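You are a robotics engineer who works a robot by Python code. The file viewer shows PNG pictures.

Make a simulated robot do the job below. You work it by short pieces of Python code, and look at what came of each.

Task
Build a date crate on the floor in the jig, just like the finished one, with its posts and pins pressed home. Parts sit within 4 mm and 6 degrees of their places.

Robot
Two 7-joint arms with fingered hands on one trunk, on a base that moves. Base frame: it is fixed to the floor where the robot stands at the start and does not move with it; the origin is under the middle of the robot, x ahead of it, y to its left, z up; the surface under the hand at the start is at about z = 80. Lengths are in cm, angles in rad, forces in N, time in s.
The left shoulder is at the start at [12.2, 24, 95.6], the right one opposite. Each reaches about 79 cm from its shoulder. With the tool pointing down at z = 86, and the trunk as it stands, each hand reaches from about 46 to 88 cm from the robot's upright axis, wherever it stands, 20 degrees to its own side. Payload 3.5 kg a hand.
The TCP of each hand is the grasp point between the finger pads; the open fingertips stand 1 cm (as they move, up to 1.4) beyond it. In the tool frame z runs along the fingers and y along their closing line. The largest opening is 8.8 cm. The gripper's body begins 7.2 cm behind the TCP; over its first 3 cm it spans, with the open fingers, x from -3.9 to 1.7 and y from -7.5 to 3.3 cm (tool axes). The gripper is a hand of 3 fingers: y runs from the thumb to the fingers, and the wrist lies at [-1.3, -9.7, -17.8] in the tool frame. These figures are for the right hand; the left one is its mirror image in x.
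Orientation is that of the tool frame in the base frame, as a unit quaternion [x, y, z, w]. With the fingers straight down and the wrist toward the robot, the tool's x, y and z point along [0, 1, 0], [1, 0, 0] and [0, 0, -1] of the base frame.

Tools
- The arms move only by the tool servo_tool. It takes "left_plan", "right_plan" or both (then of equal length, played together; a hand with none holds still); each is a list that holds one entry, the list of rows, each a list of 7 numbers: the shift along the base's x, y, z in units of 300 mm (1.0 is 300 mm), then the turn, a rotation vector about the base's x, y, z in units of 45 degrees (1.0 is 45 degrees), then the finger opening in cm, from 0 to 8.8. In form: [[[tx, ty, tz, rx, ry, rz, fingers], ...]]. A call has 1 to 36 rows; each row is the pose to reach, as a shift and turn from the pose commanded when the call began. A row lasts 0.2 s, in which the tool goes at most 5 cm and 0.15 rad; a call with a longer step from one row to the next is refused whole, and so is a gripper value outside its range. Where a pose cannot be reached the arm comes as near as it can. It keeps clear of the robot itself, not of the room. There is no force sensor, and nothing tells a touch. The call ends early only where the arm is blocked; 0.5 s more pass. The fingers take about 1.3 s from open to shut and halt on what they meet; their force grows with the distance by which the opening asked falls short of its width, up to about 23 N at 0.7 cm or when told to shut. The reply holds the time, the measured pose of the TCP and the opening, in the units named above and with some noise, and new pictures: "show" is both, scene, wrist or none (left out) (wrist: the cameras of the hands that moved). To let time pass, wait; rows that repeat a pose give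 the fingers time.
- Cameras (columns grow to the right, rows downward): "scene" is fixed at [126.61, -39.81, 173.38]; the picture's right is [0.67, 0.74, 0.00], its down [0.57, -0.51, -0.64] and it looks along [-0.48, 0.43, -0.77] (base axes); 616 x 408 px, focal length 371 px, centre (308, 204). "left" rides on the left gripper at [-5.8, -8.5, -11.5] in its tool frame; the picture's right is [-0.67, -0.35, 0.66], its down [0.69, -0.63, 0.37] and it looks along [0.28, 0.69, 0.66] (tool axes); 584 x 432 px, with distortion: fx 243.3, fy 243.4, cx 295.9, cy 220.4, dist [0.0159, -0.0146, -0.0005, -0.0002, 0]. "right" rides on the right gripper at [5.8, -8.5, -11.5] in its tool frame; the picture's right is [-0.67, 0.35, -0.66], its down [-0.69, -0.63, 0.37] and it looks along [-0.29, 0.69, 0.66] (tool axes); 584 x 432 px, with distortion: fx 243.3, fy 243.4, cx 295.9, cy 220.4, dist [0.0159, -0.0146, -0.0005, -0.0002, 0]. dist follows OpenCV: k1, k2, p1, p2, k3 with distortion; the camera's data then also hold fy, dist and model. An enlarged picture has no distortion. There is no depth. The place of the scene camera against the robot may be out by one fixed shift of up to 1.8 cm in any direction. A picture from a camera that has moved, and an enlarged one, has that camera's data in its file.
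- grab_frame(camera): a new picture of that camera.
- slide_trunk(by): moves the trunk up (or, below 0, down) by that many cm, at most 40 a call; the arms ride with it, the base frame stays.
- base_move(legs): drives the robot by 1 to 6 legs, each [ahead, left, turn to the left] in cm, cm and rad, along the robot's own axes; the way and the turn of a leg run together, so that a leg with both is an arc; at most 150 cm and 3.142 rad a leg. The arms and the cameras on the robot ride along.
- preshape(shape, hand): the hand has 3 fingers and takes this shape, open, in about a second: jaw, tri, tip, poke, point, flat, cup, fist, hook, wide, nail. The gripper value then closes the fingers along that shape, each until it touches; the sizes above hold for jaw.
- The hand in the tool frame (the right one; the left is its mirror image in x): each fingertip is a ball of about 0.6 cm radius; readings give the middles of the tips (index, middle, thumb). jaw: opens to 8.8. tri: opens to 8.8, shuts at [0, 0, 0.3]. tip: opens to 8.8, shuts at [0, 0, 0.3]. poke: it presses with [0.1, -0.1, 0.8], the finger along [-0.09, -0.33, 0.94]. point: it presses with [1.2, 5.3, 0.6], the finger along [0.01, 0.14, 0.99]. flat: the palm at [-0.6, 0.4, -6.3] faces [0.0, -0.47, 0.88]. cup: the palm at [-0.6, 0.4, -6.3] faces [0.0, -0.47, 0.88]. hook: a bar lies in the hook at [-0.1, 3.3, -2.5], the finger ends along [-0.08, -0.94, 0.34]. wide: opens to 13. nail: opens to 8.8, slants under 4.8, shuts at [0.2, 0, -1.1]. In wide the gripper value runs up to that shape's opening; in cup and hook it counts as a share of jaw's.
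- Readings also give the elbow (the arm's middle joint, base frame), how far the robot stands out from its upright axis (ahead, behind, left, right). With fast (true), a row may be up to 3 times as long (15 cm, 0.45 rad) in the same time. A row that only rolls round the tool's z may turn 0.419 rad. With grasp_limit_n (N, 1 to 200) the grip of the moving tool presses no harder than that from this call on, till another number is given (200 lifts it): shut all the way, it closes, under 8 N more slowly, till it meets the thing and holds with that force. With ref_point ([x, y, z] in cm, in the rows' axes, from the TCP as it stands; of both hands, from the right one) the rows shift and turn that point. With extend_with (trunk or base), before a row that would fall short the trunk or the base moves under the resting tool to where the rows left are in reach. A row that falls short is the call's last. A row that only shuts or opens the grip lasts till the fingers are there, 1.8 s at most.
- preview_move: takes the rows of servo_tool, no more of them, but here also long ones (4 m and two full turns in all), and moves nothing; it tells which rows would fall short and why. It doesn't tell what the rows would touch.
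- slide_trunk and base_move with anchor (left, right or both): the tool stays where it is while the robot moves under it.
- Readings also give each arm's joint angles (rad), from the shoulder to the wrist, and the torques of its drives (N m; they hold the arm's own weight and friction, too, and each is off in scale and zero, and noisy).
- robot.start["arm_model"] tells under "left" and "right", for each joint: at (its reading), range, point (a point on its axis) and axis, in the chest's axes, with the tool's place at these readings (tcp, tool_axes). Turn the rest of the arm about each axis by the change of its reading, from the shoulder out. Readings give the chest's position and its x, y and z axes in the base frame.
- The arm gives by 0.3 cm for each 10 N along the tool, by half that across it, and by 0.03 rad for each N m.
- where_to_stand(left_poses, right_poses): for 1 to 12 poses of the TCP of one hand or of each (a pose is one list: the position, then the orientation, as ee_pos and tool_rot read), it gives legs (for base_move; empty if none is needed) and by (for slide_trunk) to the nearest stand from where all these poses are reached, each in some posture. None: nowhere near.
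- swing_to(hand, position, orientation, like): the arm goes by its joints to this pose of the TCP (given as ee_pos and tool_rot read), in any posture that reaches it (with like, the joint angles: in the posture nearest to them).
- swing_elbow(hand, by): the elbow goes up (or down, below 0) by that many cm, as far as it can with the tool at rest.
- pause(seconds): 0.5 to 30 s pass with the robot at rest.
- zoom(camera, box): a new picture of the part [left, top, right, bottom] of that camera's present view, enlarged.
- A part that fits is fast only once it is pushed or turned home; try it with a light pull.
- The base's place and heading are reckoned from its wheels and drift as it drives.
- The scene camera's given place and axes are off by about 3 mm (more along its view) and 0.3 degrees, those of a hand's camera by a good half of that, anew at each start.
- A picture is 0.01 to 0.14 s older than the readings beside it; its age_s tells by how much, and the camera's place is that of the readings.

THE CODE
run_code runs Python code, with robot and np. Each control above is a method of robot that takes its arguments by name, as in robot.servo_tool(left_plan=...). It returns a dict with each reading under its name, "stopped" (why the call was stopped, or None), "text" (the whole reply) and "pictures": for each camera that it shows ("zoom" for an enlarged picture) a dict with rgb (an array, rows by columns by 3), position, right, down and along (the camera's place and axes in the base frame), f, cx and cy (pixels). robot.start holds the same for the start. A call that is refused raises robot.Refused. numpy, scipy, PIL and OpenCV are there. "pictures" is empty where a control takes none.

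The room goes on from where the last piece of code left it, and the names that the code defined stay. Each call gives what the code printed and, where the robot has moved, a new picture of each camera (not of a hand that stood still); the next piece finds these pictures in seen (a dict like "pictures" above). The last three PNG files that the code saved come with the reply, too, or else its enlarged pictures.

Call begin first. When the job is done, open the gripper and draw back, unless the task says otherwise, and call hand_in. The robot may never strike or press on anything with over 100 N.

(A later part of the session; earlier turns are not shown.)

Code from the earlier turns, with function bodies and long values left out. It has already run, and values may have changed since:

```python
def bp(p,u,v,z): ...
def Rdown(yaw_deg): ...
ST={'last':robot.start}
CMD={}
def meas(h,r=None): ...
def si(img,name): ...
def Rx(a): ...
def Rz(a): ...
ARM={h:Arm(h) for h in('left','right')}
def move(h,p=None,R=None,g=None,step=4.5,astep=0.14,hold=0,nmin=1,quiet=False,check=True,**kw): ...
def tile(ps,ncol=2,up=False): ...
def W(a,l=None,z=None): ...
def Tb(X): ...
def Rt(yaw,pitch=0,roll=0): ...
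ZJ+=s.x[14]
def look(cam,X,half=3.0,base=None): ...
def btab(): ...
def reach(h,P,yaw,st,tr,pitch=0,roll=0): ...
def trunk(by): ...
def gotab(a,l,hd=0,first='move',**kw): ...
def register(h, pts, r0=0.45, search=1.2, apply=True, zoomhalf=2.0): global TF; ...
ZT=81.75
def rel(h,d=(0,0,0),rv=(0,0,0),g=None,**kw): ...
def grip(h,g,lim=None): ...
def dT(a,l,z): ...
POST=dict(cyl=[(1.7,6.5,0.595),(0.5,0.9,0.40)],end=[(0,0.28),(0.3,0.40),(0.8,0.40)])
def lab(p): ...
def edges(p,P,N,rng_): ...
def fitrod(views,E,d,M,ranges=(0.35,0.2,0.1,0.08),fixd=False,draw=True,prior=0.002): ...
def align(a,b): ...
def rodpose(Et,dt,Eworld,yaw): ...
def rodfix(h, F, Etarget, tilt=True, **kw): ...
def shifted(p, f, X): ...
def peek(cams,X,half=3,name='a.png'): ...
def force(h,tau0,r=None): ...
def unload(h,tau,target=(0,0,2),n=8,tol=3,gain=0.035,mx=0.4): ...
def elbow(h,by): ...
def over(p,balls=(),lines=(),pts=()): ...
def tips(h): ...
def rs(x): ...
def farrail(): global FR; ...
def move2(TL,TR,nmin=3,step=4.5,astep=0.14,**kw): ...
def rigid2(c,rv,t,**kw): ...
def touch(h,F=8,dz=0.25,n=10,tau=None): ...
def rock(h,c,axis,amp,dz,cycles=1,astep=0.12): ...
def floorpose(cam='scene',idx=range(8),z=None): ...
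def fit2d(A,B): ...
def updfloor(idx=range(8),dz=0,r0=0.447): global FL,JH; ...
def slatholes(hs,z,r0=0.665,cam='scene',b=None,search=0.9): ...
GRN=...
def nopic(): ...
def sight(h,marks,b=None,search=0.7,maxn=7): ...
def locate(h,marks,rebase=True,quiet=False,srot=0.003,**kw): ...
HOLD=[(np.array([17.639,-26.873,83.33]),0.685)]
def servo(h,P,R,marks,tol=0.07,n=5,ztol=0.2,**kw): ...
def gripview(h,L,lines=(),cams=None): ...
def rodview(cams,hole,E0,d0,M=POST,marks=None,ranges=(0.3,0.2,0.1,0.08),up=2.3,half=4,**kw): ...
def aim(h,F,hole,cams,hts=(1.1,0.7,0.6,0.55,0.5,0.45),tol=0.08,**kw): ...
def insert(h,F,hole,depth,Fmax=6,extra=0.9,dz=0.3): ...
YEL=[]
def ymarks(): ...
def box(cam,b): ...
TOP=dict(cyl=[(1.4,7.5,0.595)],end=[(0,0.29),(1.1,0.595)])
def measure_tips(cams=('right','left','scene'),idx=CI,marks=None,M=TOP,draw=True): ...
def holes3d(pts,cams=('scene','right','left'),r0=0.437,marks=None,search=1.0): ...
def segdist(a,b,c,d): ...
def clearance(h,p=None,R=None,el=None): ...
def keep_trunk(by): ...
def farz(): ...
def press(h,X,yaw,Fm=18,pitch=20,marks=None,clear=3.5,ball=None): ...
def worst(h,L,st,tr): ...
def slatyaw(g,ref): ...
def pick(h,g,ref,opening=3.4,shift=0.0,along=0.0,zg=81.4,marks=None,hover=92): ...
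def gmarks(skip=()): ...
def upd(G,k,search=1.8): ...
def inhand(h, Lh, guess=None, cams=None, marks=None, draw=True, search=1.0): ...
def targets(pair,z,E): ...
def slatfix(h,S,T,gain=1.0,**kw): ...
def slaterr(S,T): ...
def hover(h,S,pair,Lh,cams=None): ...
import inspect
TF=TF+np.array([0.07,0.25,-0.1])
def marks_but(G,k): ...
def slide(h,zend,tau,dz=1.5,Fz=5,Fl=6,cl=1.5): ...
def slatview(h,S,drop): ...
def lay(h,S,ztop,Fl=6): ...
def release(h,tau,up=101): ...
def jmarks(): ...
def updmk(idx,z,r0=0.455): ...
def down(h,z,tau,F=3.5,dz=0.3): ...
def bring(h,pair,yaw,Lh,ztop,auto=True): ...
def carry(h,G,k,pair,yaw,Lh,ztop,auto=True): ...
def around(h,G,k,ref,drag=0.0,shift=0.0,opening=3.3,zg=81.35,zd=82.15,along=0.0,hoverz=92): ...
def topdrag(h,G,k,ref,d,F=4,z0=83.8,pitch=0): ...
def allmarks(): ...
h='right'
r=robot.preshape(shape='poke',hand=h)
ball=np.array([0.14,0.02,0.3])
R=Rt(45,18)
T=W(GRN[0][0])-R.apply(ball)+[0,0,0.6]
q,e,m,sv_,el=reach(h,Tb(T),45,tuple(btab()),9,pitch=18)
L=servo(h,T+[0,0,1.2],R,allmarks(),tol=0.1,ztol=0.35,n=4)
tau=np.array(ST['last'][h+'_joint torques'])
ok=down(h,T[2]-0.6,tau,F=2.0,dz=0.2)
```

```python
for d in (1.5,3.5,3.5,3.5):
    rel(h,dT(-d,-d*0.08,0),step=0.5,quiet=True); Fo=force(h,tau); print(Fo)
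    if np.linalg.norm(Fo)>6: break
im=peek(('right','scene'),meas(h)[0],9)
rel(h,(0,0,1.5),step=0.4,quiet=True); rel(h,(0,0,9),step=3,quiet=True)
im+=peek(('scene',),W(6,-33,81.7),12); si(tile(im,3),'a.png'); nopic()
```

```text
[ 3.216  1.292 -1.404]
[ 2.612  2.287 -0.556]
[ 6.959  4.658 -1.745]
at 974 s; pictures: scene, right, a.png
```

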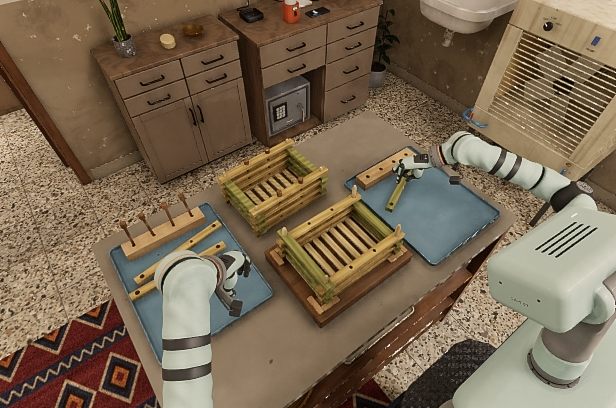

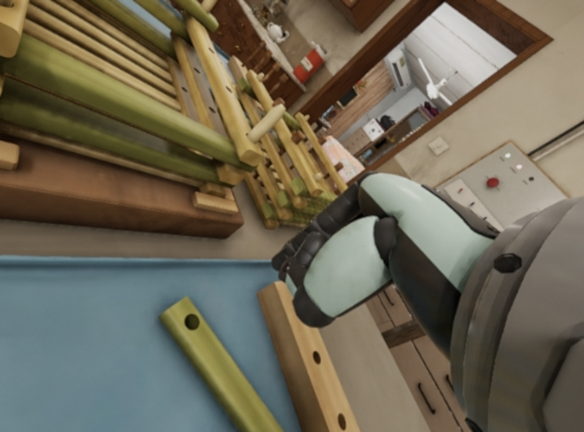

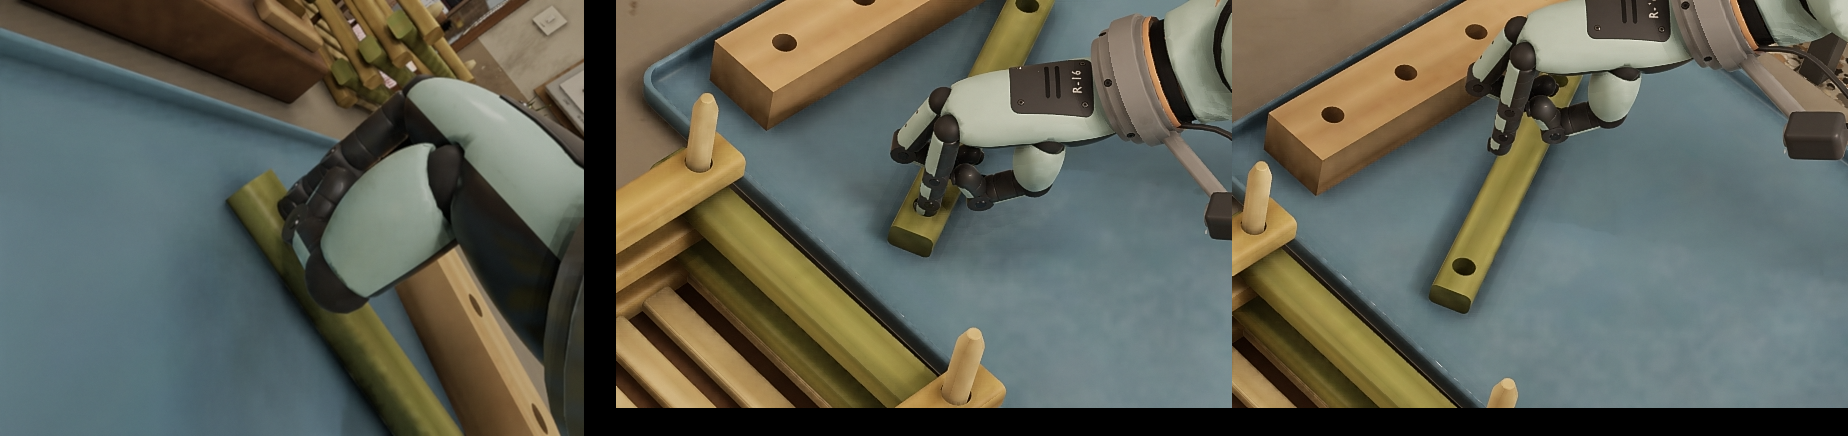

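```python
move(h,W(-2,-38,98),Rt(45),step=3,quiet=True)
r=robot.preshape(shape='tri',hand=h); ST['last']=r; CMD[h]['g']=8.8
GRN[0]=np.array([[5.4,-26,ZT],[13,-41.2,ZT]]); upd(GRN,0,search=1.8)
hs=slatholes([m[0] for m in HOLD],83.33,0.685); print([(x[0]-m[0],x[2]) for x,m in zip(hs,HOLD)])
L,tau,off=around(h,GRN,0,25,zg=81.3); print(ST['last'][h+'_joint angles'])
gripview(h,L); nopic()
```

```text
slat 0 [  5.231 -25.953  81.75   12.622 -41.288  81.75 ] [np.float64(1.0), np.float64(1.0)] 17.0232556562605
[(array([ 0.002, -0.001,  0.   ]), np.float64(1.0)), (array([ 0.012, -0.008,  0.   ]), np.float64(1.0)), (array([ 0.027, -0.015,  0.   ]), np.float64(1.0))]
at drag height 82.15 [ 0.497 -0.713  0.352] [[0.66, 2.27, 0.41], [-0.74, 2.3, 0.32], [0.0, -2.34, 0.18]]
slat 0 [  5.231 -25.953  81.75   12.622 -41.288  81.75 ] [np.float64(1.0), np.float64(0.56)] 17.0232556562605
yaw 25.7 off(tool) [-0.079  0.206 -0.032] F [-0.149 -0.36   0.284] elbow [-26.914 -44.109 100.65 ] [[0.66, 2.27, 0.41], [-0.74, 2.3, 0.32], [0.0, -2.34, 0.18]]
[1.073, 1.159, -0.756, 1.353, 1.693, -1.086, 0.185]
at 988 s; pictures: scene, right, a.png
```

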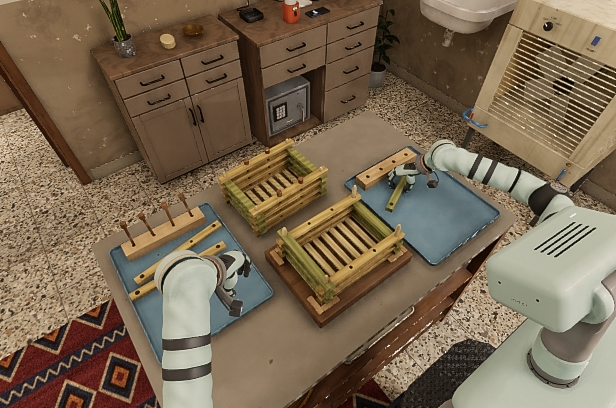

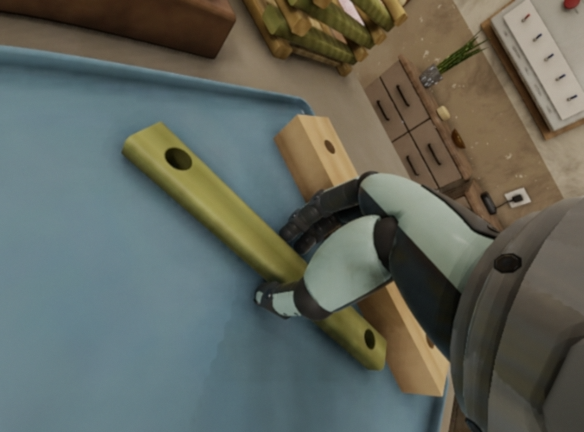

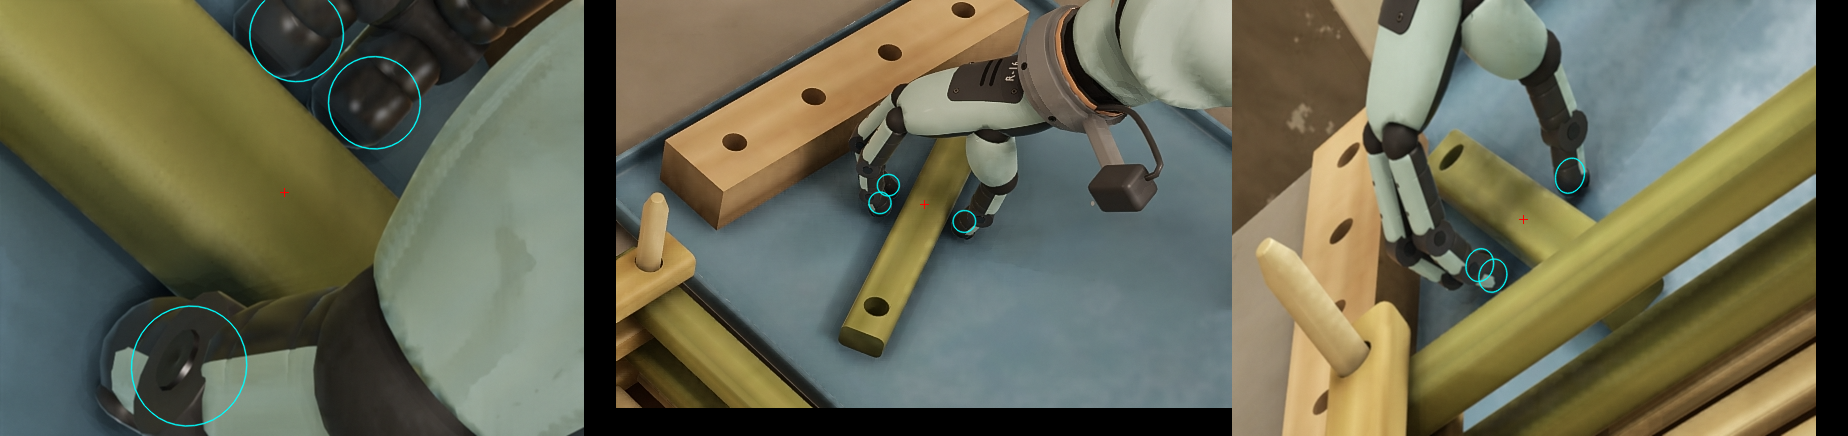

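```python
grip(h,0,10); GRN[0]=None
rel(h,(0,0,2),step=0.7,quiet=True); rel(h,(0,0,4),step=1.5,quiet=True)
move(h,W(1,-32,91),Rt(80),step=2.5,astep=0.1,quiet=True); move(h,W(1,-26,96),Rt(85),step=2.5,quiet=True)
move('left',W(-2,17,105),Rt(-55),step=3.5,quiet=True)
S,ok,tau=bring(h,(3,7),90,17.0,ZJ+8.0)
```

```text
right grip 1.87 [[0.86, 1.44, 0.38], [-0.7, 1.48, 0.41], [-0.01, -1.94, 0.22]]
width 1.98
{'fore': np.float64(18.6), 'hand': np.float64(10.3), 'cam': np.float64(15.2)} [1.566, 0.934, -0.757, 1.422, 2.496, -1.843, -0.129] [-19.073 -36.057 107.78 ]
locate: too few 1
obs [(0, 'right'), (0, 'scene'), (1, 'right'), (1, 'scene'), (1, 'left')] res 2.1 tool [ 8.502 -0.094 -0.624 -8.495 -0.009 -0.328] table [ -8.314 -11.94  101.838] [  8.676 -11.501 101.474]
obs [(0, 'right'), (0, 'scene'), (1, 'right'), (1, 'scene'), (1, 'left')] res 1.3 tool [ 8.585  0.243 -0.61  -8.411 -0.124 -0.622] table [ -8.118 -12.126  98.998] [  8.88  -12.273  99.249]
  err [ 0.006  0.013 -0.257  0.006 -0.419 -0.006]
obs [(0, 'right'), (0, 'scene'), (0, 'left'), (1, 'right'), (1, 'scene'), (1, 'left')] res 0.7 tool [ 8.5    0.055 -0.515 -8.496 -0.291 -0.512] table [ -8.017 -12.074  98.562] [  8.981 -11.842  98.695]
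  err [0.107 0.065 0.007 0.107 0.012 0.14 ]
   97.62 [  0.532 -11.848  97.58 ] [ 0.33   0.268 -0.064] 1.96 7.2
   97.12 [  0.459 -11.802  96.96 ] [-0.069 -0.177  0.109] 1.96 6.7
   96.62 [  0.473 -11.701  96.78 ] [-3.245 -1.954  2.003] 1.96 6.6
   96.12 [  0.506 -11.74   96.25 ] [-0.362 -0.065  0.281] 1.96 6.2
   95.62 [  0.422 -11.674  95.71 ] [-2.65  -1.139  1.505] 1.96 5.8
   95.12 [  0.367 -11.767  95.02 ] [-2.937 -1.006  0.428] 1.96 5.4
   93.62 [  0.577 -11.756  93.51 ] [-1.04   0.029  0.919] 1.96 4.2
   93.07 [  0.527 -11.768  93.13 ] [-2.52  -1.064  2.033] 1.96 4.0
ok True slat top 93.58508459170831
at 1007 s; pictures: scene, right, left, a.png
```

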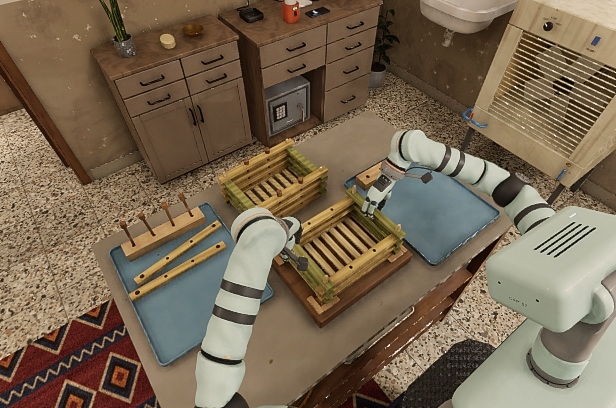

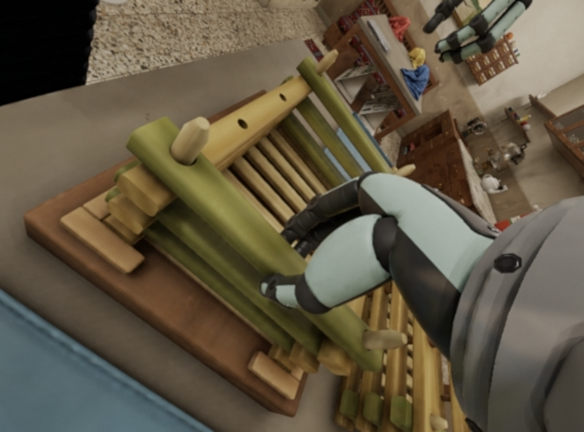

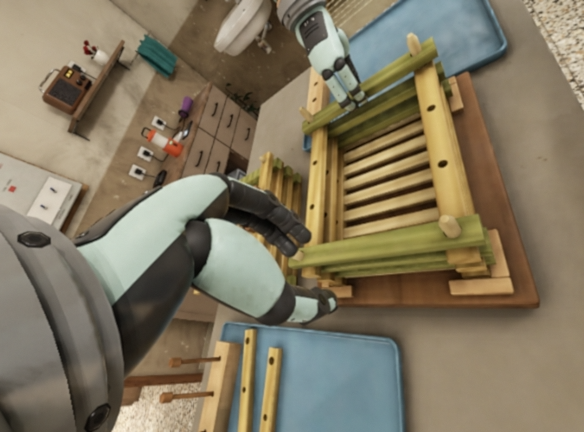

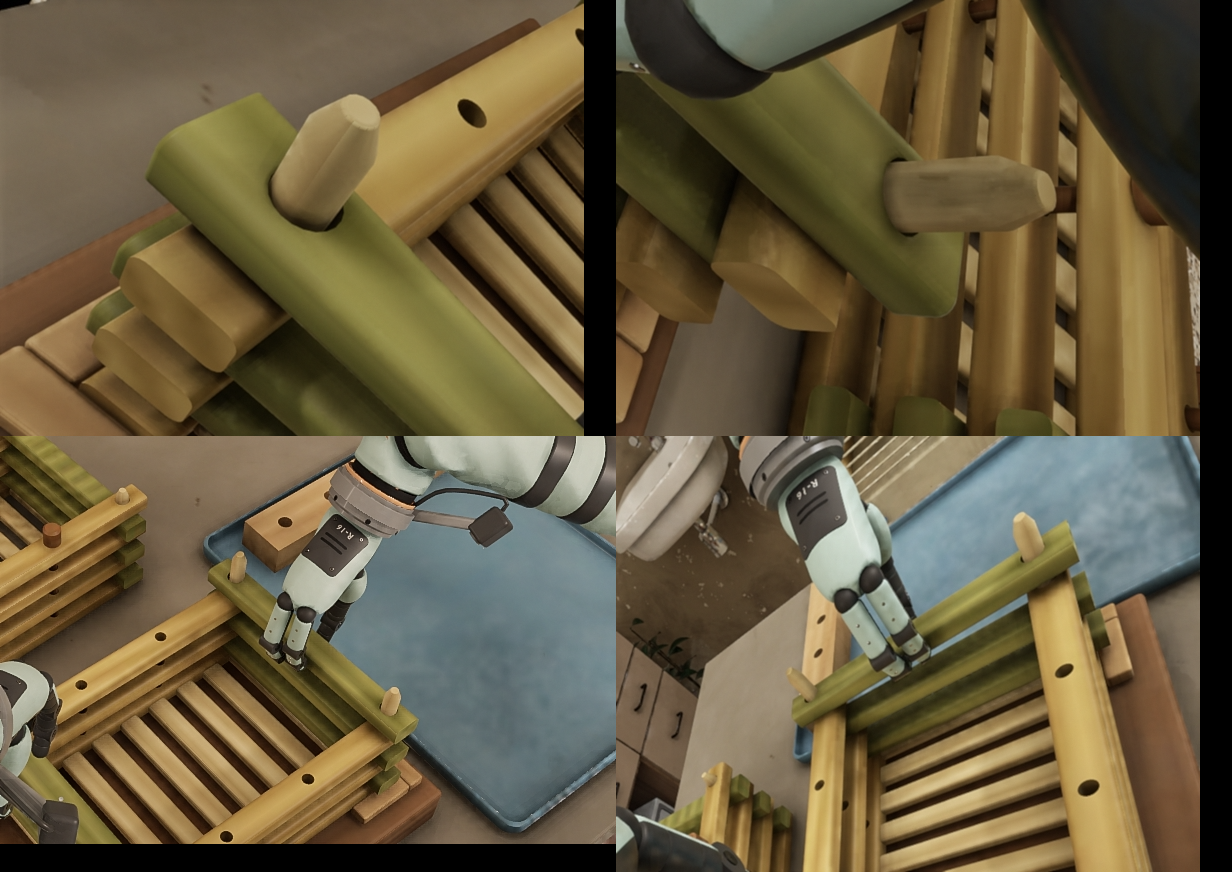

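```python
release(h,tau,103)
move('right',W(-2,-27,106),Rt(55),step=3.5,quiet=True)
move('left',W(14,44,100),Rt(-10),step=3.5,quiet=True)
updmk((1,2,5,6),ZJ+6.4); updfloor([1,2,5,6],6.4,0.462); upd(YEL,0); upd(YEL,1)
V=[look('scene',W(37.5,34,87),12),look('left',W(37.5,34,87),12),look('scene',W(23,0,90),8),look('left',W(37.5,25,87),7)]
si(tile(V,2),'a.png'); nopic()
print(POST,TOP)
```

```text
right grip 3.12 [[0.66, 2.21, 0.36], [-0.68, 2.32, 0.35], [0.0, -2.35, 0.25]]
after release [ 0.023 -1.026  1.519]
mark 1 [ 0.04  -0.009] 0.465
mark 2 [ 0.019 -0.009] 0.465
mark 5 [0.014 0.013] 0.465
mark 6 [-0.033  0.011] 0.467
floor [0.183 0.004 0.978] n 4 res 0.044
slat 0 [27.253 47.183 81.75  31.084 23.491 81.75 ] [np.float64(0.46), np.float64(1.0)] 23.99937493200504
slat 1 [23.29  49.928 81.75  23.608 25.935 81.75 ] [np.float64(0.46), np.float64(1.0)] 23.995544543388736
{'cyl': [(1.7, 6.5, 0.595), (0.5, 0.9, 0.4)], 'end': [(0, 0.28), (0.3, 0.4), (0.8, 0.4)]} {'cyl': [(1.4, 7.5, 0.595)], 'end': [(0, 0.29), (1.1, 0.595)]}
at 1015 s; pictures: scene, right, left, a.png
```

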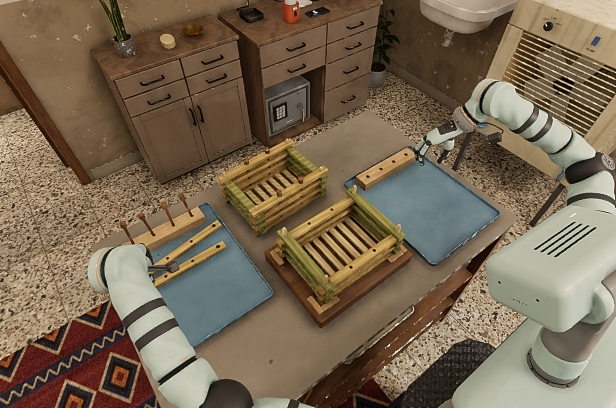

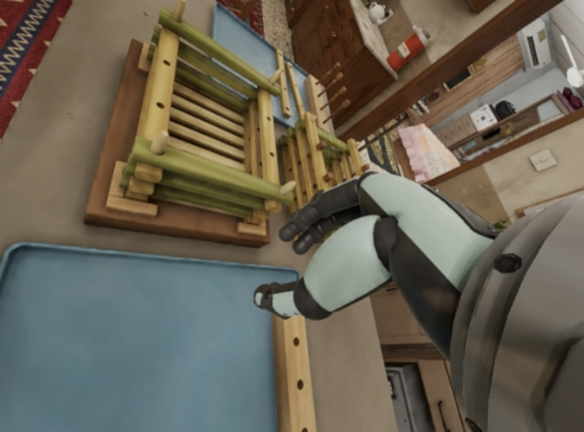

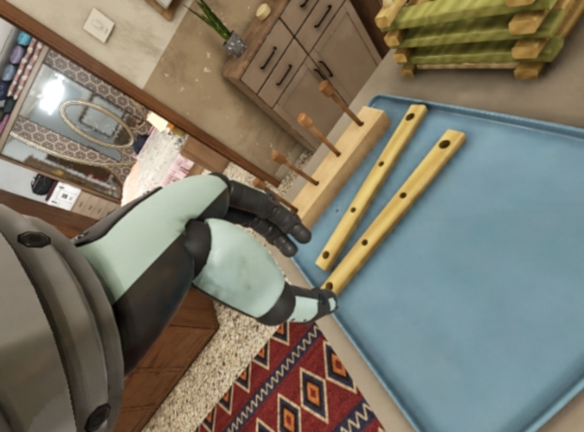

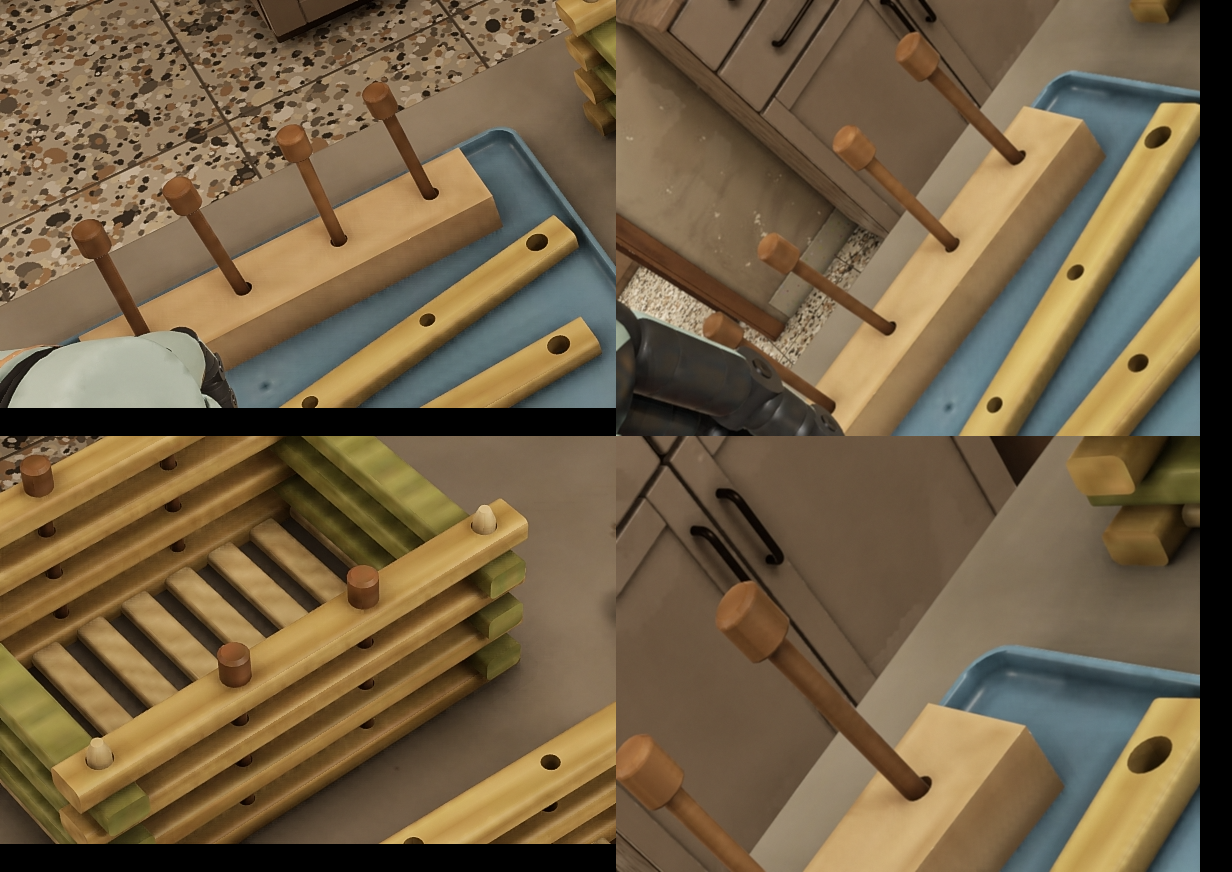

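```python
import itertools,time
LYP=[((*YEL[k].mean(0)[:2],81.4),slatyaw(YEL[k],0)) for k in (0,1)]
LYL=[((-8.5,0,95),0),((-8.5,0,101),0),((8.5,0,95),0),((8.5,0,101),0)]
def best(h,P,yaws,st,tr,**kw):
    o=[]
    for yw in yaws:
        q,e,m,sv_,el=reach(h,P,yw,st,tr,**kw); o.append((round(min(m,q[3]-0.45) if e<0.1 else -e,2),yw))
    return max(o)
t0=time.time()
for st in [(-55,10,0),(-58,12,-15),(-58,20,-15),(-58,16,-25),(-58,24,-25),(-58,22,-35),(-58,30,-35)]:
    for tr in (-6,0):
        a=worst('left',LYP+LYL,st,tr)[:,0].round(2)
        b=[best('left',(37.7,l,91.8),(-20,0),st,tr) for l in (25,43)]
        c=[best('left',(aa,l,z),(-40,),st,tr)[0] for aa in (-8.5,8.5) for l,z in ((-4,107),(4,96))]
        print(st,tr,a,b,c)
print(time.time()-t0)
```

```text
(-55, 10, 0) -6 [-0.05  0.61  0.31  0.27  0.57  0.34] [(np.float64(-10.02), 0), (np.float64(-10.61), 0)] [np.float64(0.38), np.float64(0.61), np.float64(-1.31), np.float64(0.75)]
(-55, 10, 0) 0 [-2.11  0.4   0.53  0.46  0.61  0.45] [(np.float64(-11.22), 0), (np.float64(-11.75), 0)] [np.float64(0.61), np.float64(0.57), np.float64(-0.25), np.float64(0.78)]
(-58, 12, -15) -6 [0.32 0.74 0.3  0.22 0.6  0.49] [(np.float64(-7.98), 0), (np.float64(-7.26), 0)] [np.float64(0.41), np.float64(0.51), np.float64(0.19), np.float64(0.84)]
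(-58, 12, -15) 0 [-0.06  0.59  0.51  0.44  0.84  0.71] [(np.float64(-8.85), 0), (np.float64(-9.99), 0)] [np.float64(0.66), np.float64(0.44), np.float64(0.37), np.float64(0.97)]
(-58, 20, -15) -6 [0.33 0.8  0.34 0.26 0.46 0.13] [(np.float64(-8.83), 0), (np.float64(-7.69), 0)] [np.float64(0.39), np.float64(0.61), np.float64(-2.91), np.float64(0.73)]
(-58, 20, -15) 0 [-0.06  0.64  0.52  0.45  0.44  0.23] [(np.float64(-9.76), 0), (np.float64(-8.94), 0)] [np.float64(0.63), np.float64(0.66), np.float64(-1.35), np.float64(0.73)]
(-58, 16, -25) -6 [0.58 0.9  0.27 0.19 0.58 0.47] [(np.float64(-4.01), 0), (np.float64(-6.3), 0)] [np.float64(0.38), np.float64(0.44), np.float64(0.41), np.float64(0.84)]
(-58, 16, -25) 0 [0.4  0.81 0.42 0.39 0.81 0.74] [(np.float64(-6.27), 0), (np.float64(-7.23), 0)] [np.float64(0.65), np.float64(0.37), np.float64(0.55), np.float64(0.96)]
(-58, 24, -25) -6 [0.59 0.96 0.27 0.21 0.58 0.36] [(np.float64(-6.33), 0), (np.float64(-5.6), 0)] [np.float64(0.39), np.float64(0.59), np.float64(-1.25), np.float64(0.81)]
(-58, 24, -25) 0 [0.4  0.85 0.47 0.42 0.6  0.43] [(np.float64(-7.32), 0), (np.float64(-5.46), 0)] [np.float64(0.64), np.float64(0.6), np.float64(-0.07), np.float64(0.87)]
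(-58, 22, -35) -6 [0.73 0.57 0.2  0.17 0.56 0.44] [(np.float64(-3.66), 0), (np.float64(-4.41), 0)] [np.float64(0.35), np.float64(0.43), np.float64(0.46), np.float64(0.83)]
(-58, 22, -35) 0 [0.61 0.95 0.34 0.37 0.78 0.71] [(np.float64(-3.35), 0), (np.float64(-4.79), 0)] [np.float64(0.63), np.float64(0.36), np.float64(0.59), np.float64(0.91)]
(-58, 30, -35) -6 [0.73 1.   0.28 0.22 0.58 0.38] [(np.float64(-4.92), 0), (np.float64(-3.58), 0)] [np.float64(0.39), np.float64(0.58), np.float64(-0.84), np.float64(0.83)]
(-58, 30, -35) 0 [0.59 0.98 0.43 0.41 0.6  0.43] [(np.float64(-5.63), 0), (np.float64(-3.96), 0)] [np.float64(0.65), np.float64(0.61), np.float64(-0.01), np.float64(0.9)]
2.2735044956207275
at 1015 s; pictures: none, as the robot has not moved
```

```python
t0=time.time()
for st,tr in [((-58,16,-25),0),((-58,20,-30),0)]:
    for roll in (-45,-30,30,45):
        R=Rz(0)*Rx(roll)*Rdown(0); cam=R.apply([-5.8,-8.5,-11.5]); wr=R.apply([1.3,-9.7,-17.8])
        yaws=range(-75,76,15)
        b=[best('left',(37.7,l,91.8),yaws,st,tr,roll=roll) for l in (25,43)]
        c=[best('left',(aa,l,z),range(-105,76,20),st,tr,roll=roll) for aa in (-8.5,8.5) for l,z in ((-4,107),(4,98))]
        print(st,tr,'roll',roll,'cam',cam.round(1),'wrist',wr.round(1),[(float(x),y) for x,y in b],[(float(x),y) for x,y in c])
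print(time.time()-t0)
```

```text
(-58, 16, -25) 0 roll -45 cam [-8.5  4.  12.2] wrist [-9.7 13.5 11.7] [(0.13, 45), (0.01, 60)] [(0.74, -45), (0.47, -65), (1.01, -5), (0.91, -25)]
(-58, 16, -25) 0 roll -30 cam [-8.5  0.7 12.9] wrist [-9.7 10.  14.8] [(-1.72, 45), (-2.54, 60)] [(0.73, -45), (0.54, -65), (0.89, -5), (0.93, -25)]
(-58, 16, -25) 0 roll 30 cam [ -8.5 -10.8   7.1] wrist [-9.7 -7.8 16.1] [(-3.4, -45), (-4.05, -30)] [(0.73, -105), (0.4, -25), (0.79, -85), (0.88, -105)]
(-58, 16, -25) 0 roll 45 cam [ -8.5 -12.2   4. ] wrist [ -9.7 -11.7  13.5] [(-0.48, -60), (-1.06, -45)] [(0.57, -85), (0.4, -45), (1.0, -85), (0.75, -45)]
(-58, 20, -30) 0 roll -45 cam [-8.5  4.  12.2] wrist [-9.7 13.5 11.7] [(0.28, 45), (0.27, 60)] [(0.74, -45), (0.53, -65), (0.97, -5), (0.88, -25)]
(-58, 20, -30) 0 roll -30 cam [-8.5  0.7 12.9] wrist [-9.7 10.  14.8] [(-1.02, 45), (-1.2, 60)] [(0.77, -45), (0.59, -65), (0.88, -5), (0.91, -25)]
(-58, 20, -30) 0 roll 30 cam [ -8.5 -10.8   7.1] wrist [-9.7 -7.8 16.1] [(-2.43, -45), (-2.52, -30)] [(0.75, -105), (0.44, -45), (0.77, -85), (0.92, -105)]
(-58, 20, -30) 0 roll 45 cam [ -8.5 -12.2   4. ] wrist [ -9.7 -11.7  13.5] [(0.02, -60), (-0.01, -45)] [(0.61, -85), (0.42, -45), (0.99, -85), (0.73, -105)]
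5.898306131362915
at 1015 s; pictures: none, as the robot has not moved
```

```python
move('left',W(0,40,112),Rt(0),step=3.5,quiet=True)
move('right',W(-2,-20,112),Rt(55),step=3.5,quiet=True)
gotab(-61,20,0)
gotab(-61,20,-30,first='turn')
print(btab(),Tb(meas('left')[0]),Tb(meas('right')[0]))
V=[look('scene',W(-35,10,20),35)]; si(tile(V,1),'a.png'); nopic()
```

```text
base [149.06, -19.82, 3.09] stopped None t 1020.9
base [149.39, -19.66, 2.554] stopped None t 1023.4
[-61.289  19.726 -30.529] [  6.315  24.433 111.84 ] [-26.058 -26.295 112.09 ]
at 1023 s; pictures: scene, right, left, a.png
```

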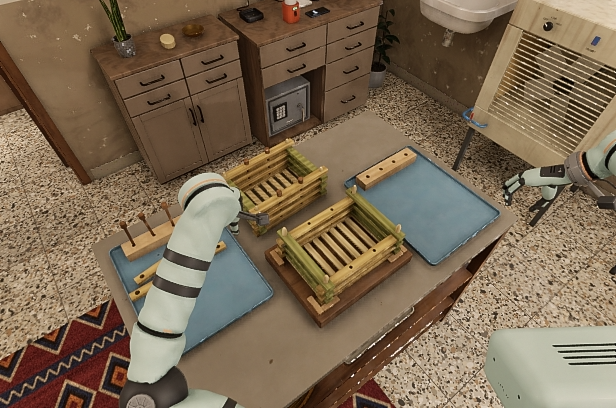

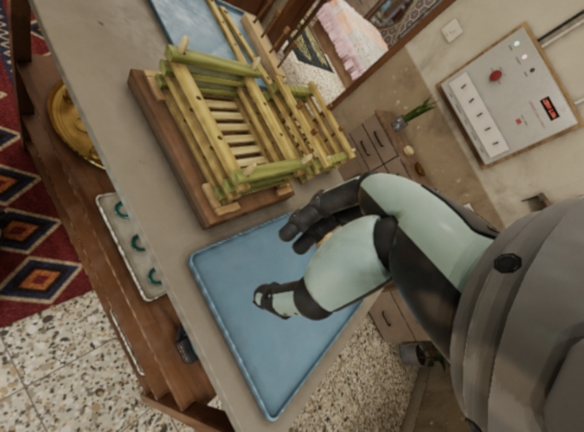

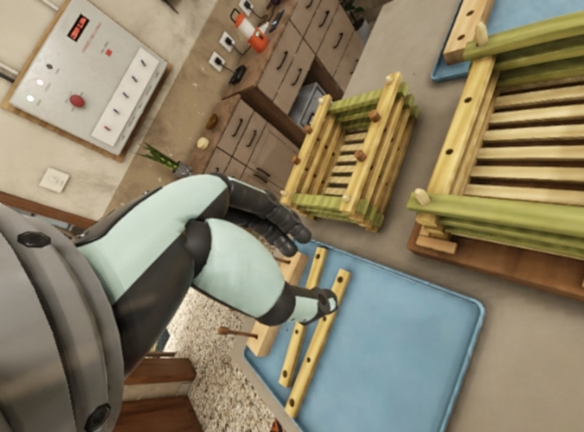

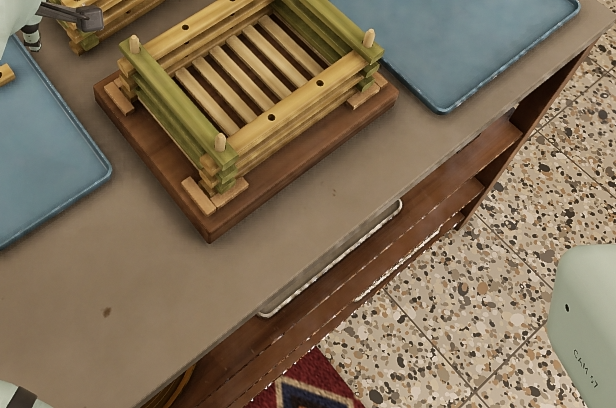

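```python
move('right',W(-22,-16,112),Rt(72,-20),step=3.5,quiet=True); print(ST['last']['right_joint angles'])
z=look('right',W(-30,20,15),35); 
pts=[W(-22.5,l,zz) for l in range(-10,60,10) for zz in (0,25)]
si(tile([over(z,[],[(W(-22.5,-30,0),W(-22.5,57,0)),(W(-22.5,-30,20),W(-22.5,57,20))],pts)],1),'a.png'); nopic()
```

```text
[1.993, 0.829, -0.988, 1.262, 2.822, -2.32, 0.113]
at 1026 s; pictures: scene, right, a.png
```

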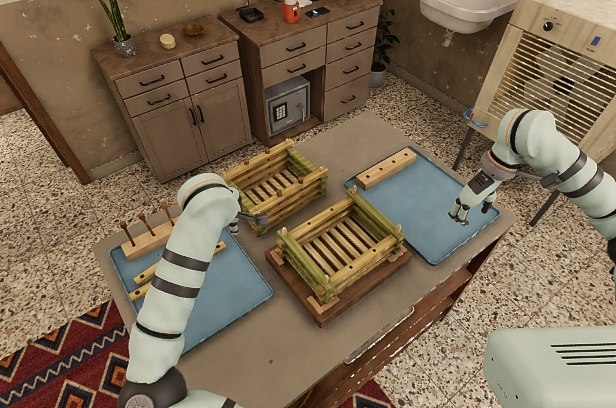

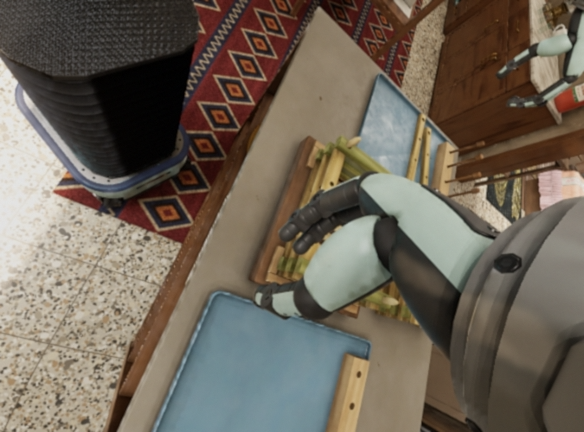

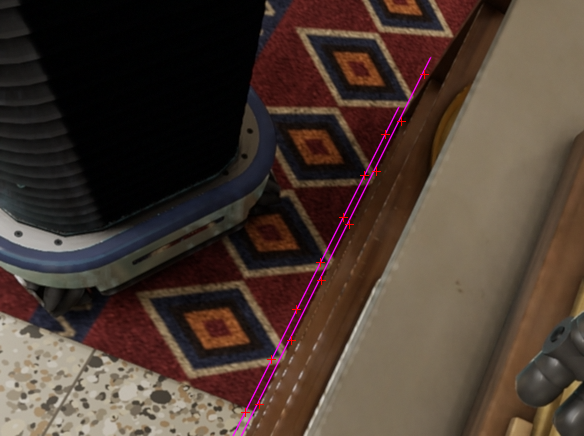

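```python
for zz in (10,20,30): print(zz,Tb(bp(z,277,150,zz)),Tb(bp(z,250,85,zz)),Tb(bp(z,266,0,60)))
move('right',W(-12,-16,114),Rt(45),step=3.5,quiet=True)
gotab(-56,20,-30.5)
print(btab())
move('left',W(8,32,114),Rt(-30),step=3.5,quiet=True)
trunk(-9)
print(Tb(meas('left')[0]),Tb(meas('right')[0]))
pts=[m[0] for m in jmarks()]
register('right',pts,0.465,search=2.0,apply=False); register('left',pts,0.465,search=2.0,apply=False); register('left',[X for k in (0,1) for X in YEL[k]],0.665,search=2.0,apply=False)
nopic()
```

```text
10 [-37.036  31.275  10.   ] [-45.283  39.227  10.   ] [-40.668  23.279  60.   ]
20 [-36.318  27.003  20.   ] [-43.853  34.269  20.   ] [-40.668  23.279  60.   ]
30 [-35.6    22.732  30.   ] [-42.422  29.31   30.   ] [-40.668  23.279  60.   ]
base [143.71, -19.88, 2.551] stopped None t 1028.8
[-55.629  20.256 -30.701]
trunk [-6.3, 39.2] None [137.36, -14.74, 96.87]
[  7.947  32.113 105.22 ] [ -6.707 -15.73  105.14 ]
right n 3 change [ 0.122  0.022 -0.237] res 0.010010867779712385 scale 1.00074040017155
too few 1
left n 4 change [ 0.247  0.012 -0.38 ] res 0.04417237424159026 scale 0.9971326101831706
at 1032 s; pictures: scene, right, left
```

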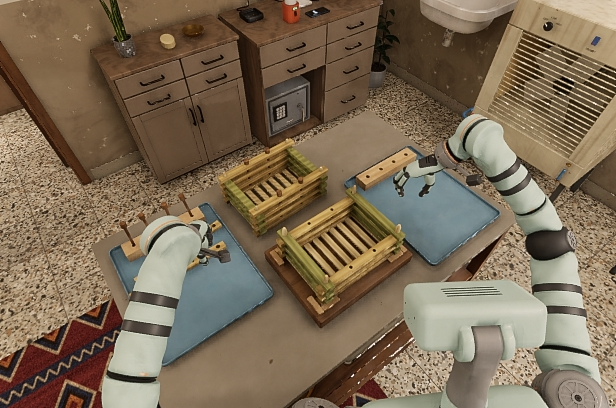

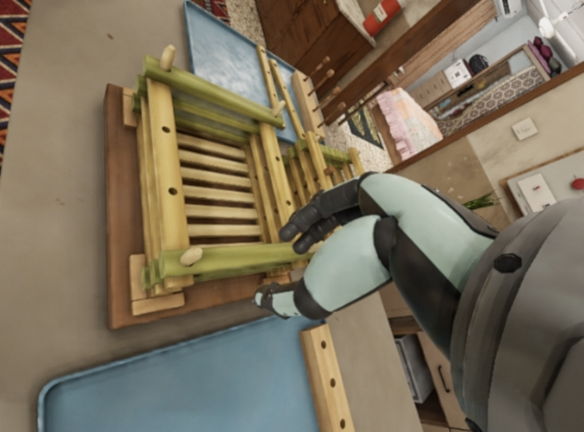

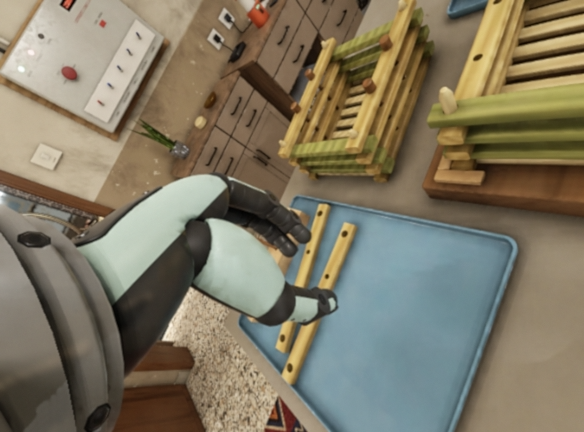

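```python
TF=TF+np.array([0.15,0.02,-0.25])
move('right',W(-2,-27,106),Rt(55),step=3.5,quiet=True)
h='left'
L,tau,off=around(h,YEL,1,0,drag=1.0,zg=81.45,zd=82.25); print(ST['last'][h+'_joint angles'])
gripview(h,L); nopic()
```

```text
Traceback (most recent call last):
  File "code157", line 3, in <module>
    move('right',W(-2,-27,106),Rt(55),step=3.5,quiet=True)
    ~~~~^^^^^^^^^^^^^^^^^^^^^^^^^^^^^^^^^^^^^^^^^^^^^^^^^^
  File "code13", line 13, in move
    if not t.startswith('every row'): raise Short(t)
                                      ^^^^^^^^^^^^^^
Short: right hand would fall short: row 4 (row 4: the arm is stretched; short by 3.1 cm and 0.052 rad; no clear posture reaches the last pose from here; it does with the base 10.0 cm ahead and 0.0 to the left; it does with the tool turned by [-0.07, 0.524, 0.0] rad about the base axes; with extend_with the robot looks for a place from which the rows are in reach)
right fingertips at the last pose, as now bent (base frame): [[92.0, 28.1, 105.4], [90.8, 28.9, 105.4], [94.3, 32.2, 105.5]]
at 1032 s; pictures: scene
```

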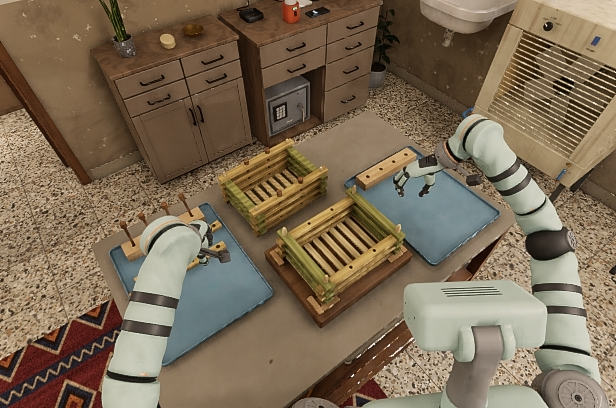

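```python
move('right',W(-9,-25,105),Rt(45),step=3.5,quiet=True); print(ST['last']['right_joint angles'])
h='left'
L,tau,off=around(h,YEL,1,0,drag=1.0,zg=81.45,zd=82.25); print(ST['last'][h+'_joint angles'])
gripview(h,L); nopic()
```

```text
[2.054, 0.923, -0.728, 1.045, 2.571, -2.135, 0.18]
at drag height 82.25 [-0.259 -0.114  0.364] [[-0.62, 2.23, 0.31], [0.69, 2.26, 0.26], [0.04, -2.23, 0.23]]
dragged [0.257 0.72  0.154]
slat 1 [22.342 49.916 81.75  22.366 25.92  81.75 ] [np.float64(1.0), np.float64(1.0)] 23.996065814353734
  touch at 81.51 [-3.166  1.136  3.772]
slat 1 [22.342 49.916 81.75  22.367 25.917 81.75 ] [np.float64(1.0), np.float64(1.0)] 23.99938264412401
yaw 0.1 off(tool) [ 0.002 -0.032 -0.048] F [-0.456  0.45   0.617] elbow [-10.82   49.648 109.42 ] [[-0.76, 2.31, 0.31], [0.69, 2.26, 0.26], [0.07, -2.25, 0.24]]
[-0.236, 2.227, 0.145, 1.491, 1.904, -0.681, 1.009]
at 1048 s; pictures: scene, right, left, a.png
```

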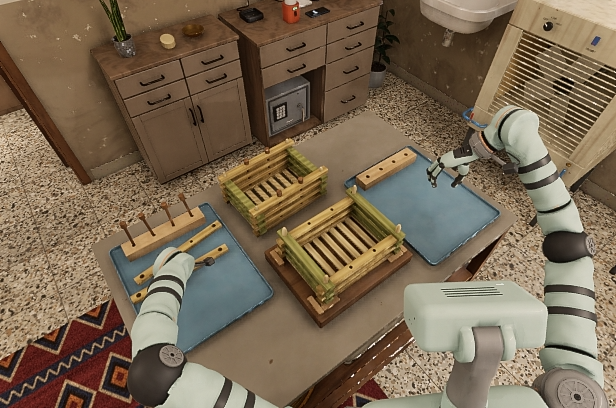

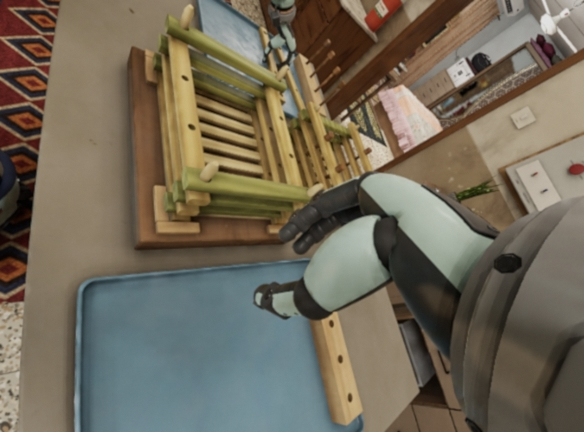

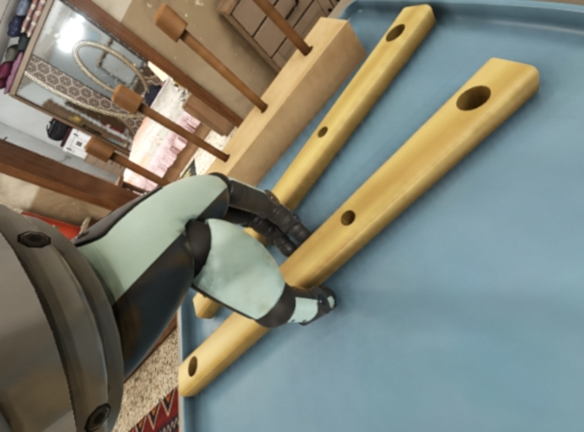

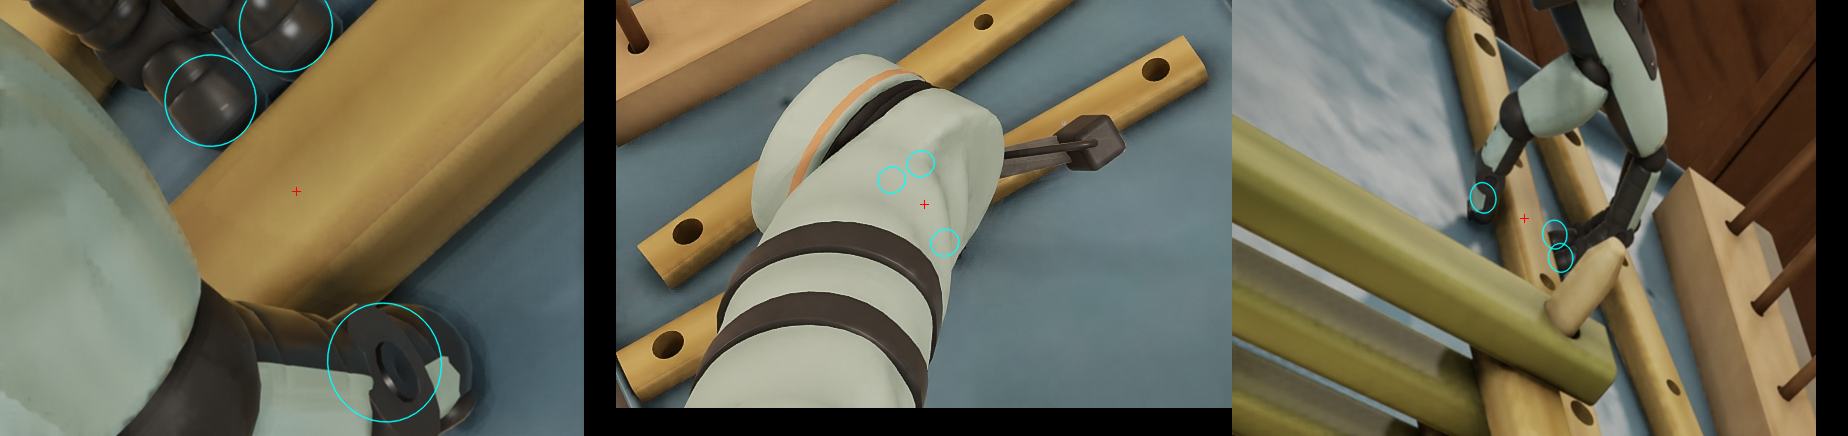

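```python
S,ok,tau=carry(h,YEL,1,(4,7),0,24.0,ZJ+9.6)
```

```text
left grip 1.93 [[-0.72, 1.46, 0.32], [0.64, 1.56, 0.25], [0.04, -1.73, 0.22]]
width 1.91
Traceback (most recent call last):
  File "code159", line 2, in <module>
    S,ok,tau=carry(h,YEL,1,(4,7),0,24.0,ZJ+9.6)
             ~~~~~^^^^^^^^^^^^^^^^^^^^^^^^^^^^^
  File "code130", line 16, in carry
    rel(h,(0,0,2),step=0.7,quiet=True); return bring(h,pair,yaw,Lh,ztop,auto)
                                               ~~~~~^^^^^^^^^^^^^^^^^^^^^^^^^
  File "code130", line 10, in bring
    move(h,W(m[0],m[1],101),Rt(yaw+FL[2]),step=3.5,quiet=True); print(clearance(h),ST['last'][h+'_joint angles'],Tb(ST['last'][h+'_elbow']))
    ~~~~^^^^^^^^^^^^^^^^^^^^^^^^^^^^^^^^^^^^^^^^^^^^^^^^^^^^^^
  File "code13", line 13, in move
    if not t.startswith('every row'): raise Short(t)
                                      ^^^^^^^^^^^^^^
Short: left hand would fall short: row 9, 10, 11, 12 (row 9: joint 2 at its end (1 is at the shoulder); short by 2.0 cm and 0.0 rad; another posture of the arm reaches the last pose; with extend_with the robot looks for a place from which the rows are in reach)
left fingertips at the last pose, as now bent (base frame): [[79.2, 4.8, 100.7], [79.2, 3.3, 100.7], [82.3, 4.0, 100.8]]
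at 1052 s; pictures: scene, left
```

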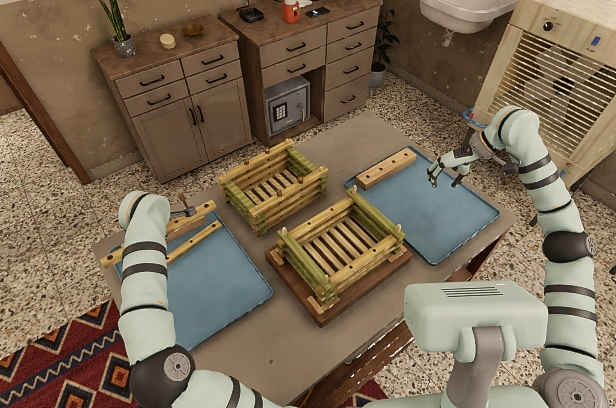

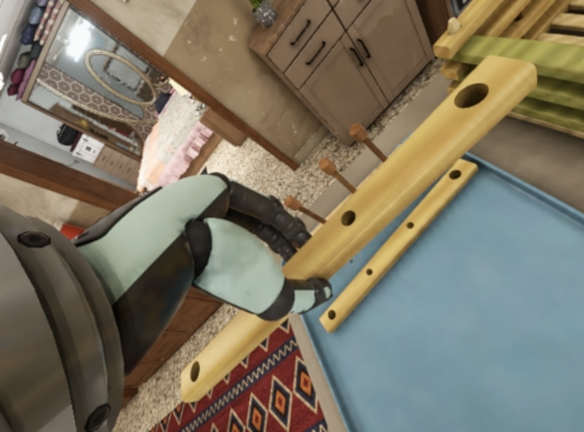

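```python
print(ST['last']['left_joint angles'],Tb(ST['last']['left_elbow']),Tb(meas('left')[0]))
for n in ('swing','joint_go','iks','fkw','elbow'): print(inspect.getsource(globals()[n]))
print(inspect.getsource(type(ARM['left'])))
print(robot.start['arm_model']['left'])
```

```text
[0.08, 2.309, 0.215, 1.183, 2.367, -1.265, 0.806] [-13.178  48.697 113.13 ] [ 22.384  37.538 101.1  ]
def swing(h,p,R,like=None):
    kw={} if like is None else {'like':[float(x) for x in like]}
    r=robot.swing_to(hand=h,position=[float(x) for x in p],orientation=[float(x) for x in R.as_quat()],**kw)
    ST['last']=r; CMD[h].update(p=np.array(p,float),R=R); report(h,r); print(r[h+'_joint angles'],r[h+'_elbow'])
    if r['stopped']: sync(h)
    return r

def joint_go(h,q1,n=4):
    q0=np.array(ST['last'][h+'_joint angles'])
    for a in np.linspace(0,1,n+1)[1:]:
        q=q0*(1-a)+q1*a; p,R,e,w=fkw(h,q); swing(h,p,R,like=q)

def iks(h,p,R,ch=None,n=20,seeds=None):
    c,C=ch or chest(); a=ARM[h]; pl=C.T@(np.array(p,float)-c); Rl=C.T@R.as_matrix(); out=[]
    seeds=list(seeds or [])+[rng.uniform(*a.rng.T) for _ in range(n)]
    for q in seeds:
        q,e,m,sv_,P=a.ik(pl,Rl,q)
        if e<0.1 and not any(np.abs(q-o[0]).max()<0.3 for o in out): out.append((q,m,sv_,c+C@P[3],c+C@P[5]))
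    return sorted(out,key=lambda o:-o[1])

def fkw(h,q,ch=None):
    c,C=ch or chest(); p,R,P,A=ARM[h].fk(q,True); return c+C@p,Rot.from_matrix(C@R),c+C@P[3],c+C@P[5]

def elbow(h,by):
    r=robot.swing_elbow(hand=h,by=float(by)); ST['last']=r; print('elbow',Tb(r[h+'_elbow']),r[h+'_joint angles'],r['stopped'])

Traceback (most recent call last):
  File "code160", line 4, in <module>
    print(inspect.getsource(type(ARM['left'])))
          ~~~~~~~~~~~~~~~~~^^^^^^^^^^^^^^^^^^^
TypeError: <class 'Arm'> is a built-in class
at 1052 s; pictures: none, as the robot has not moved
```

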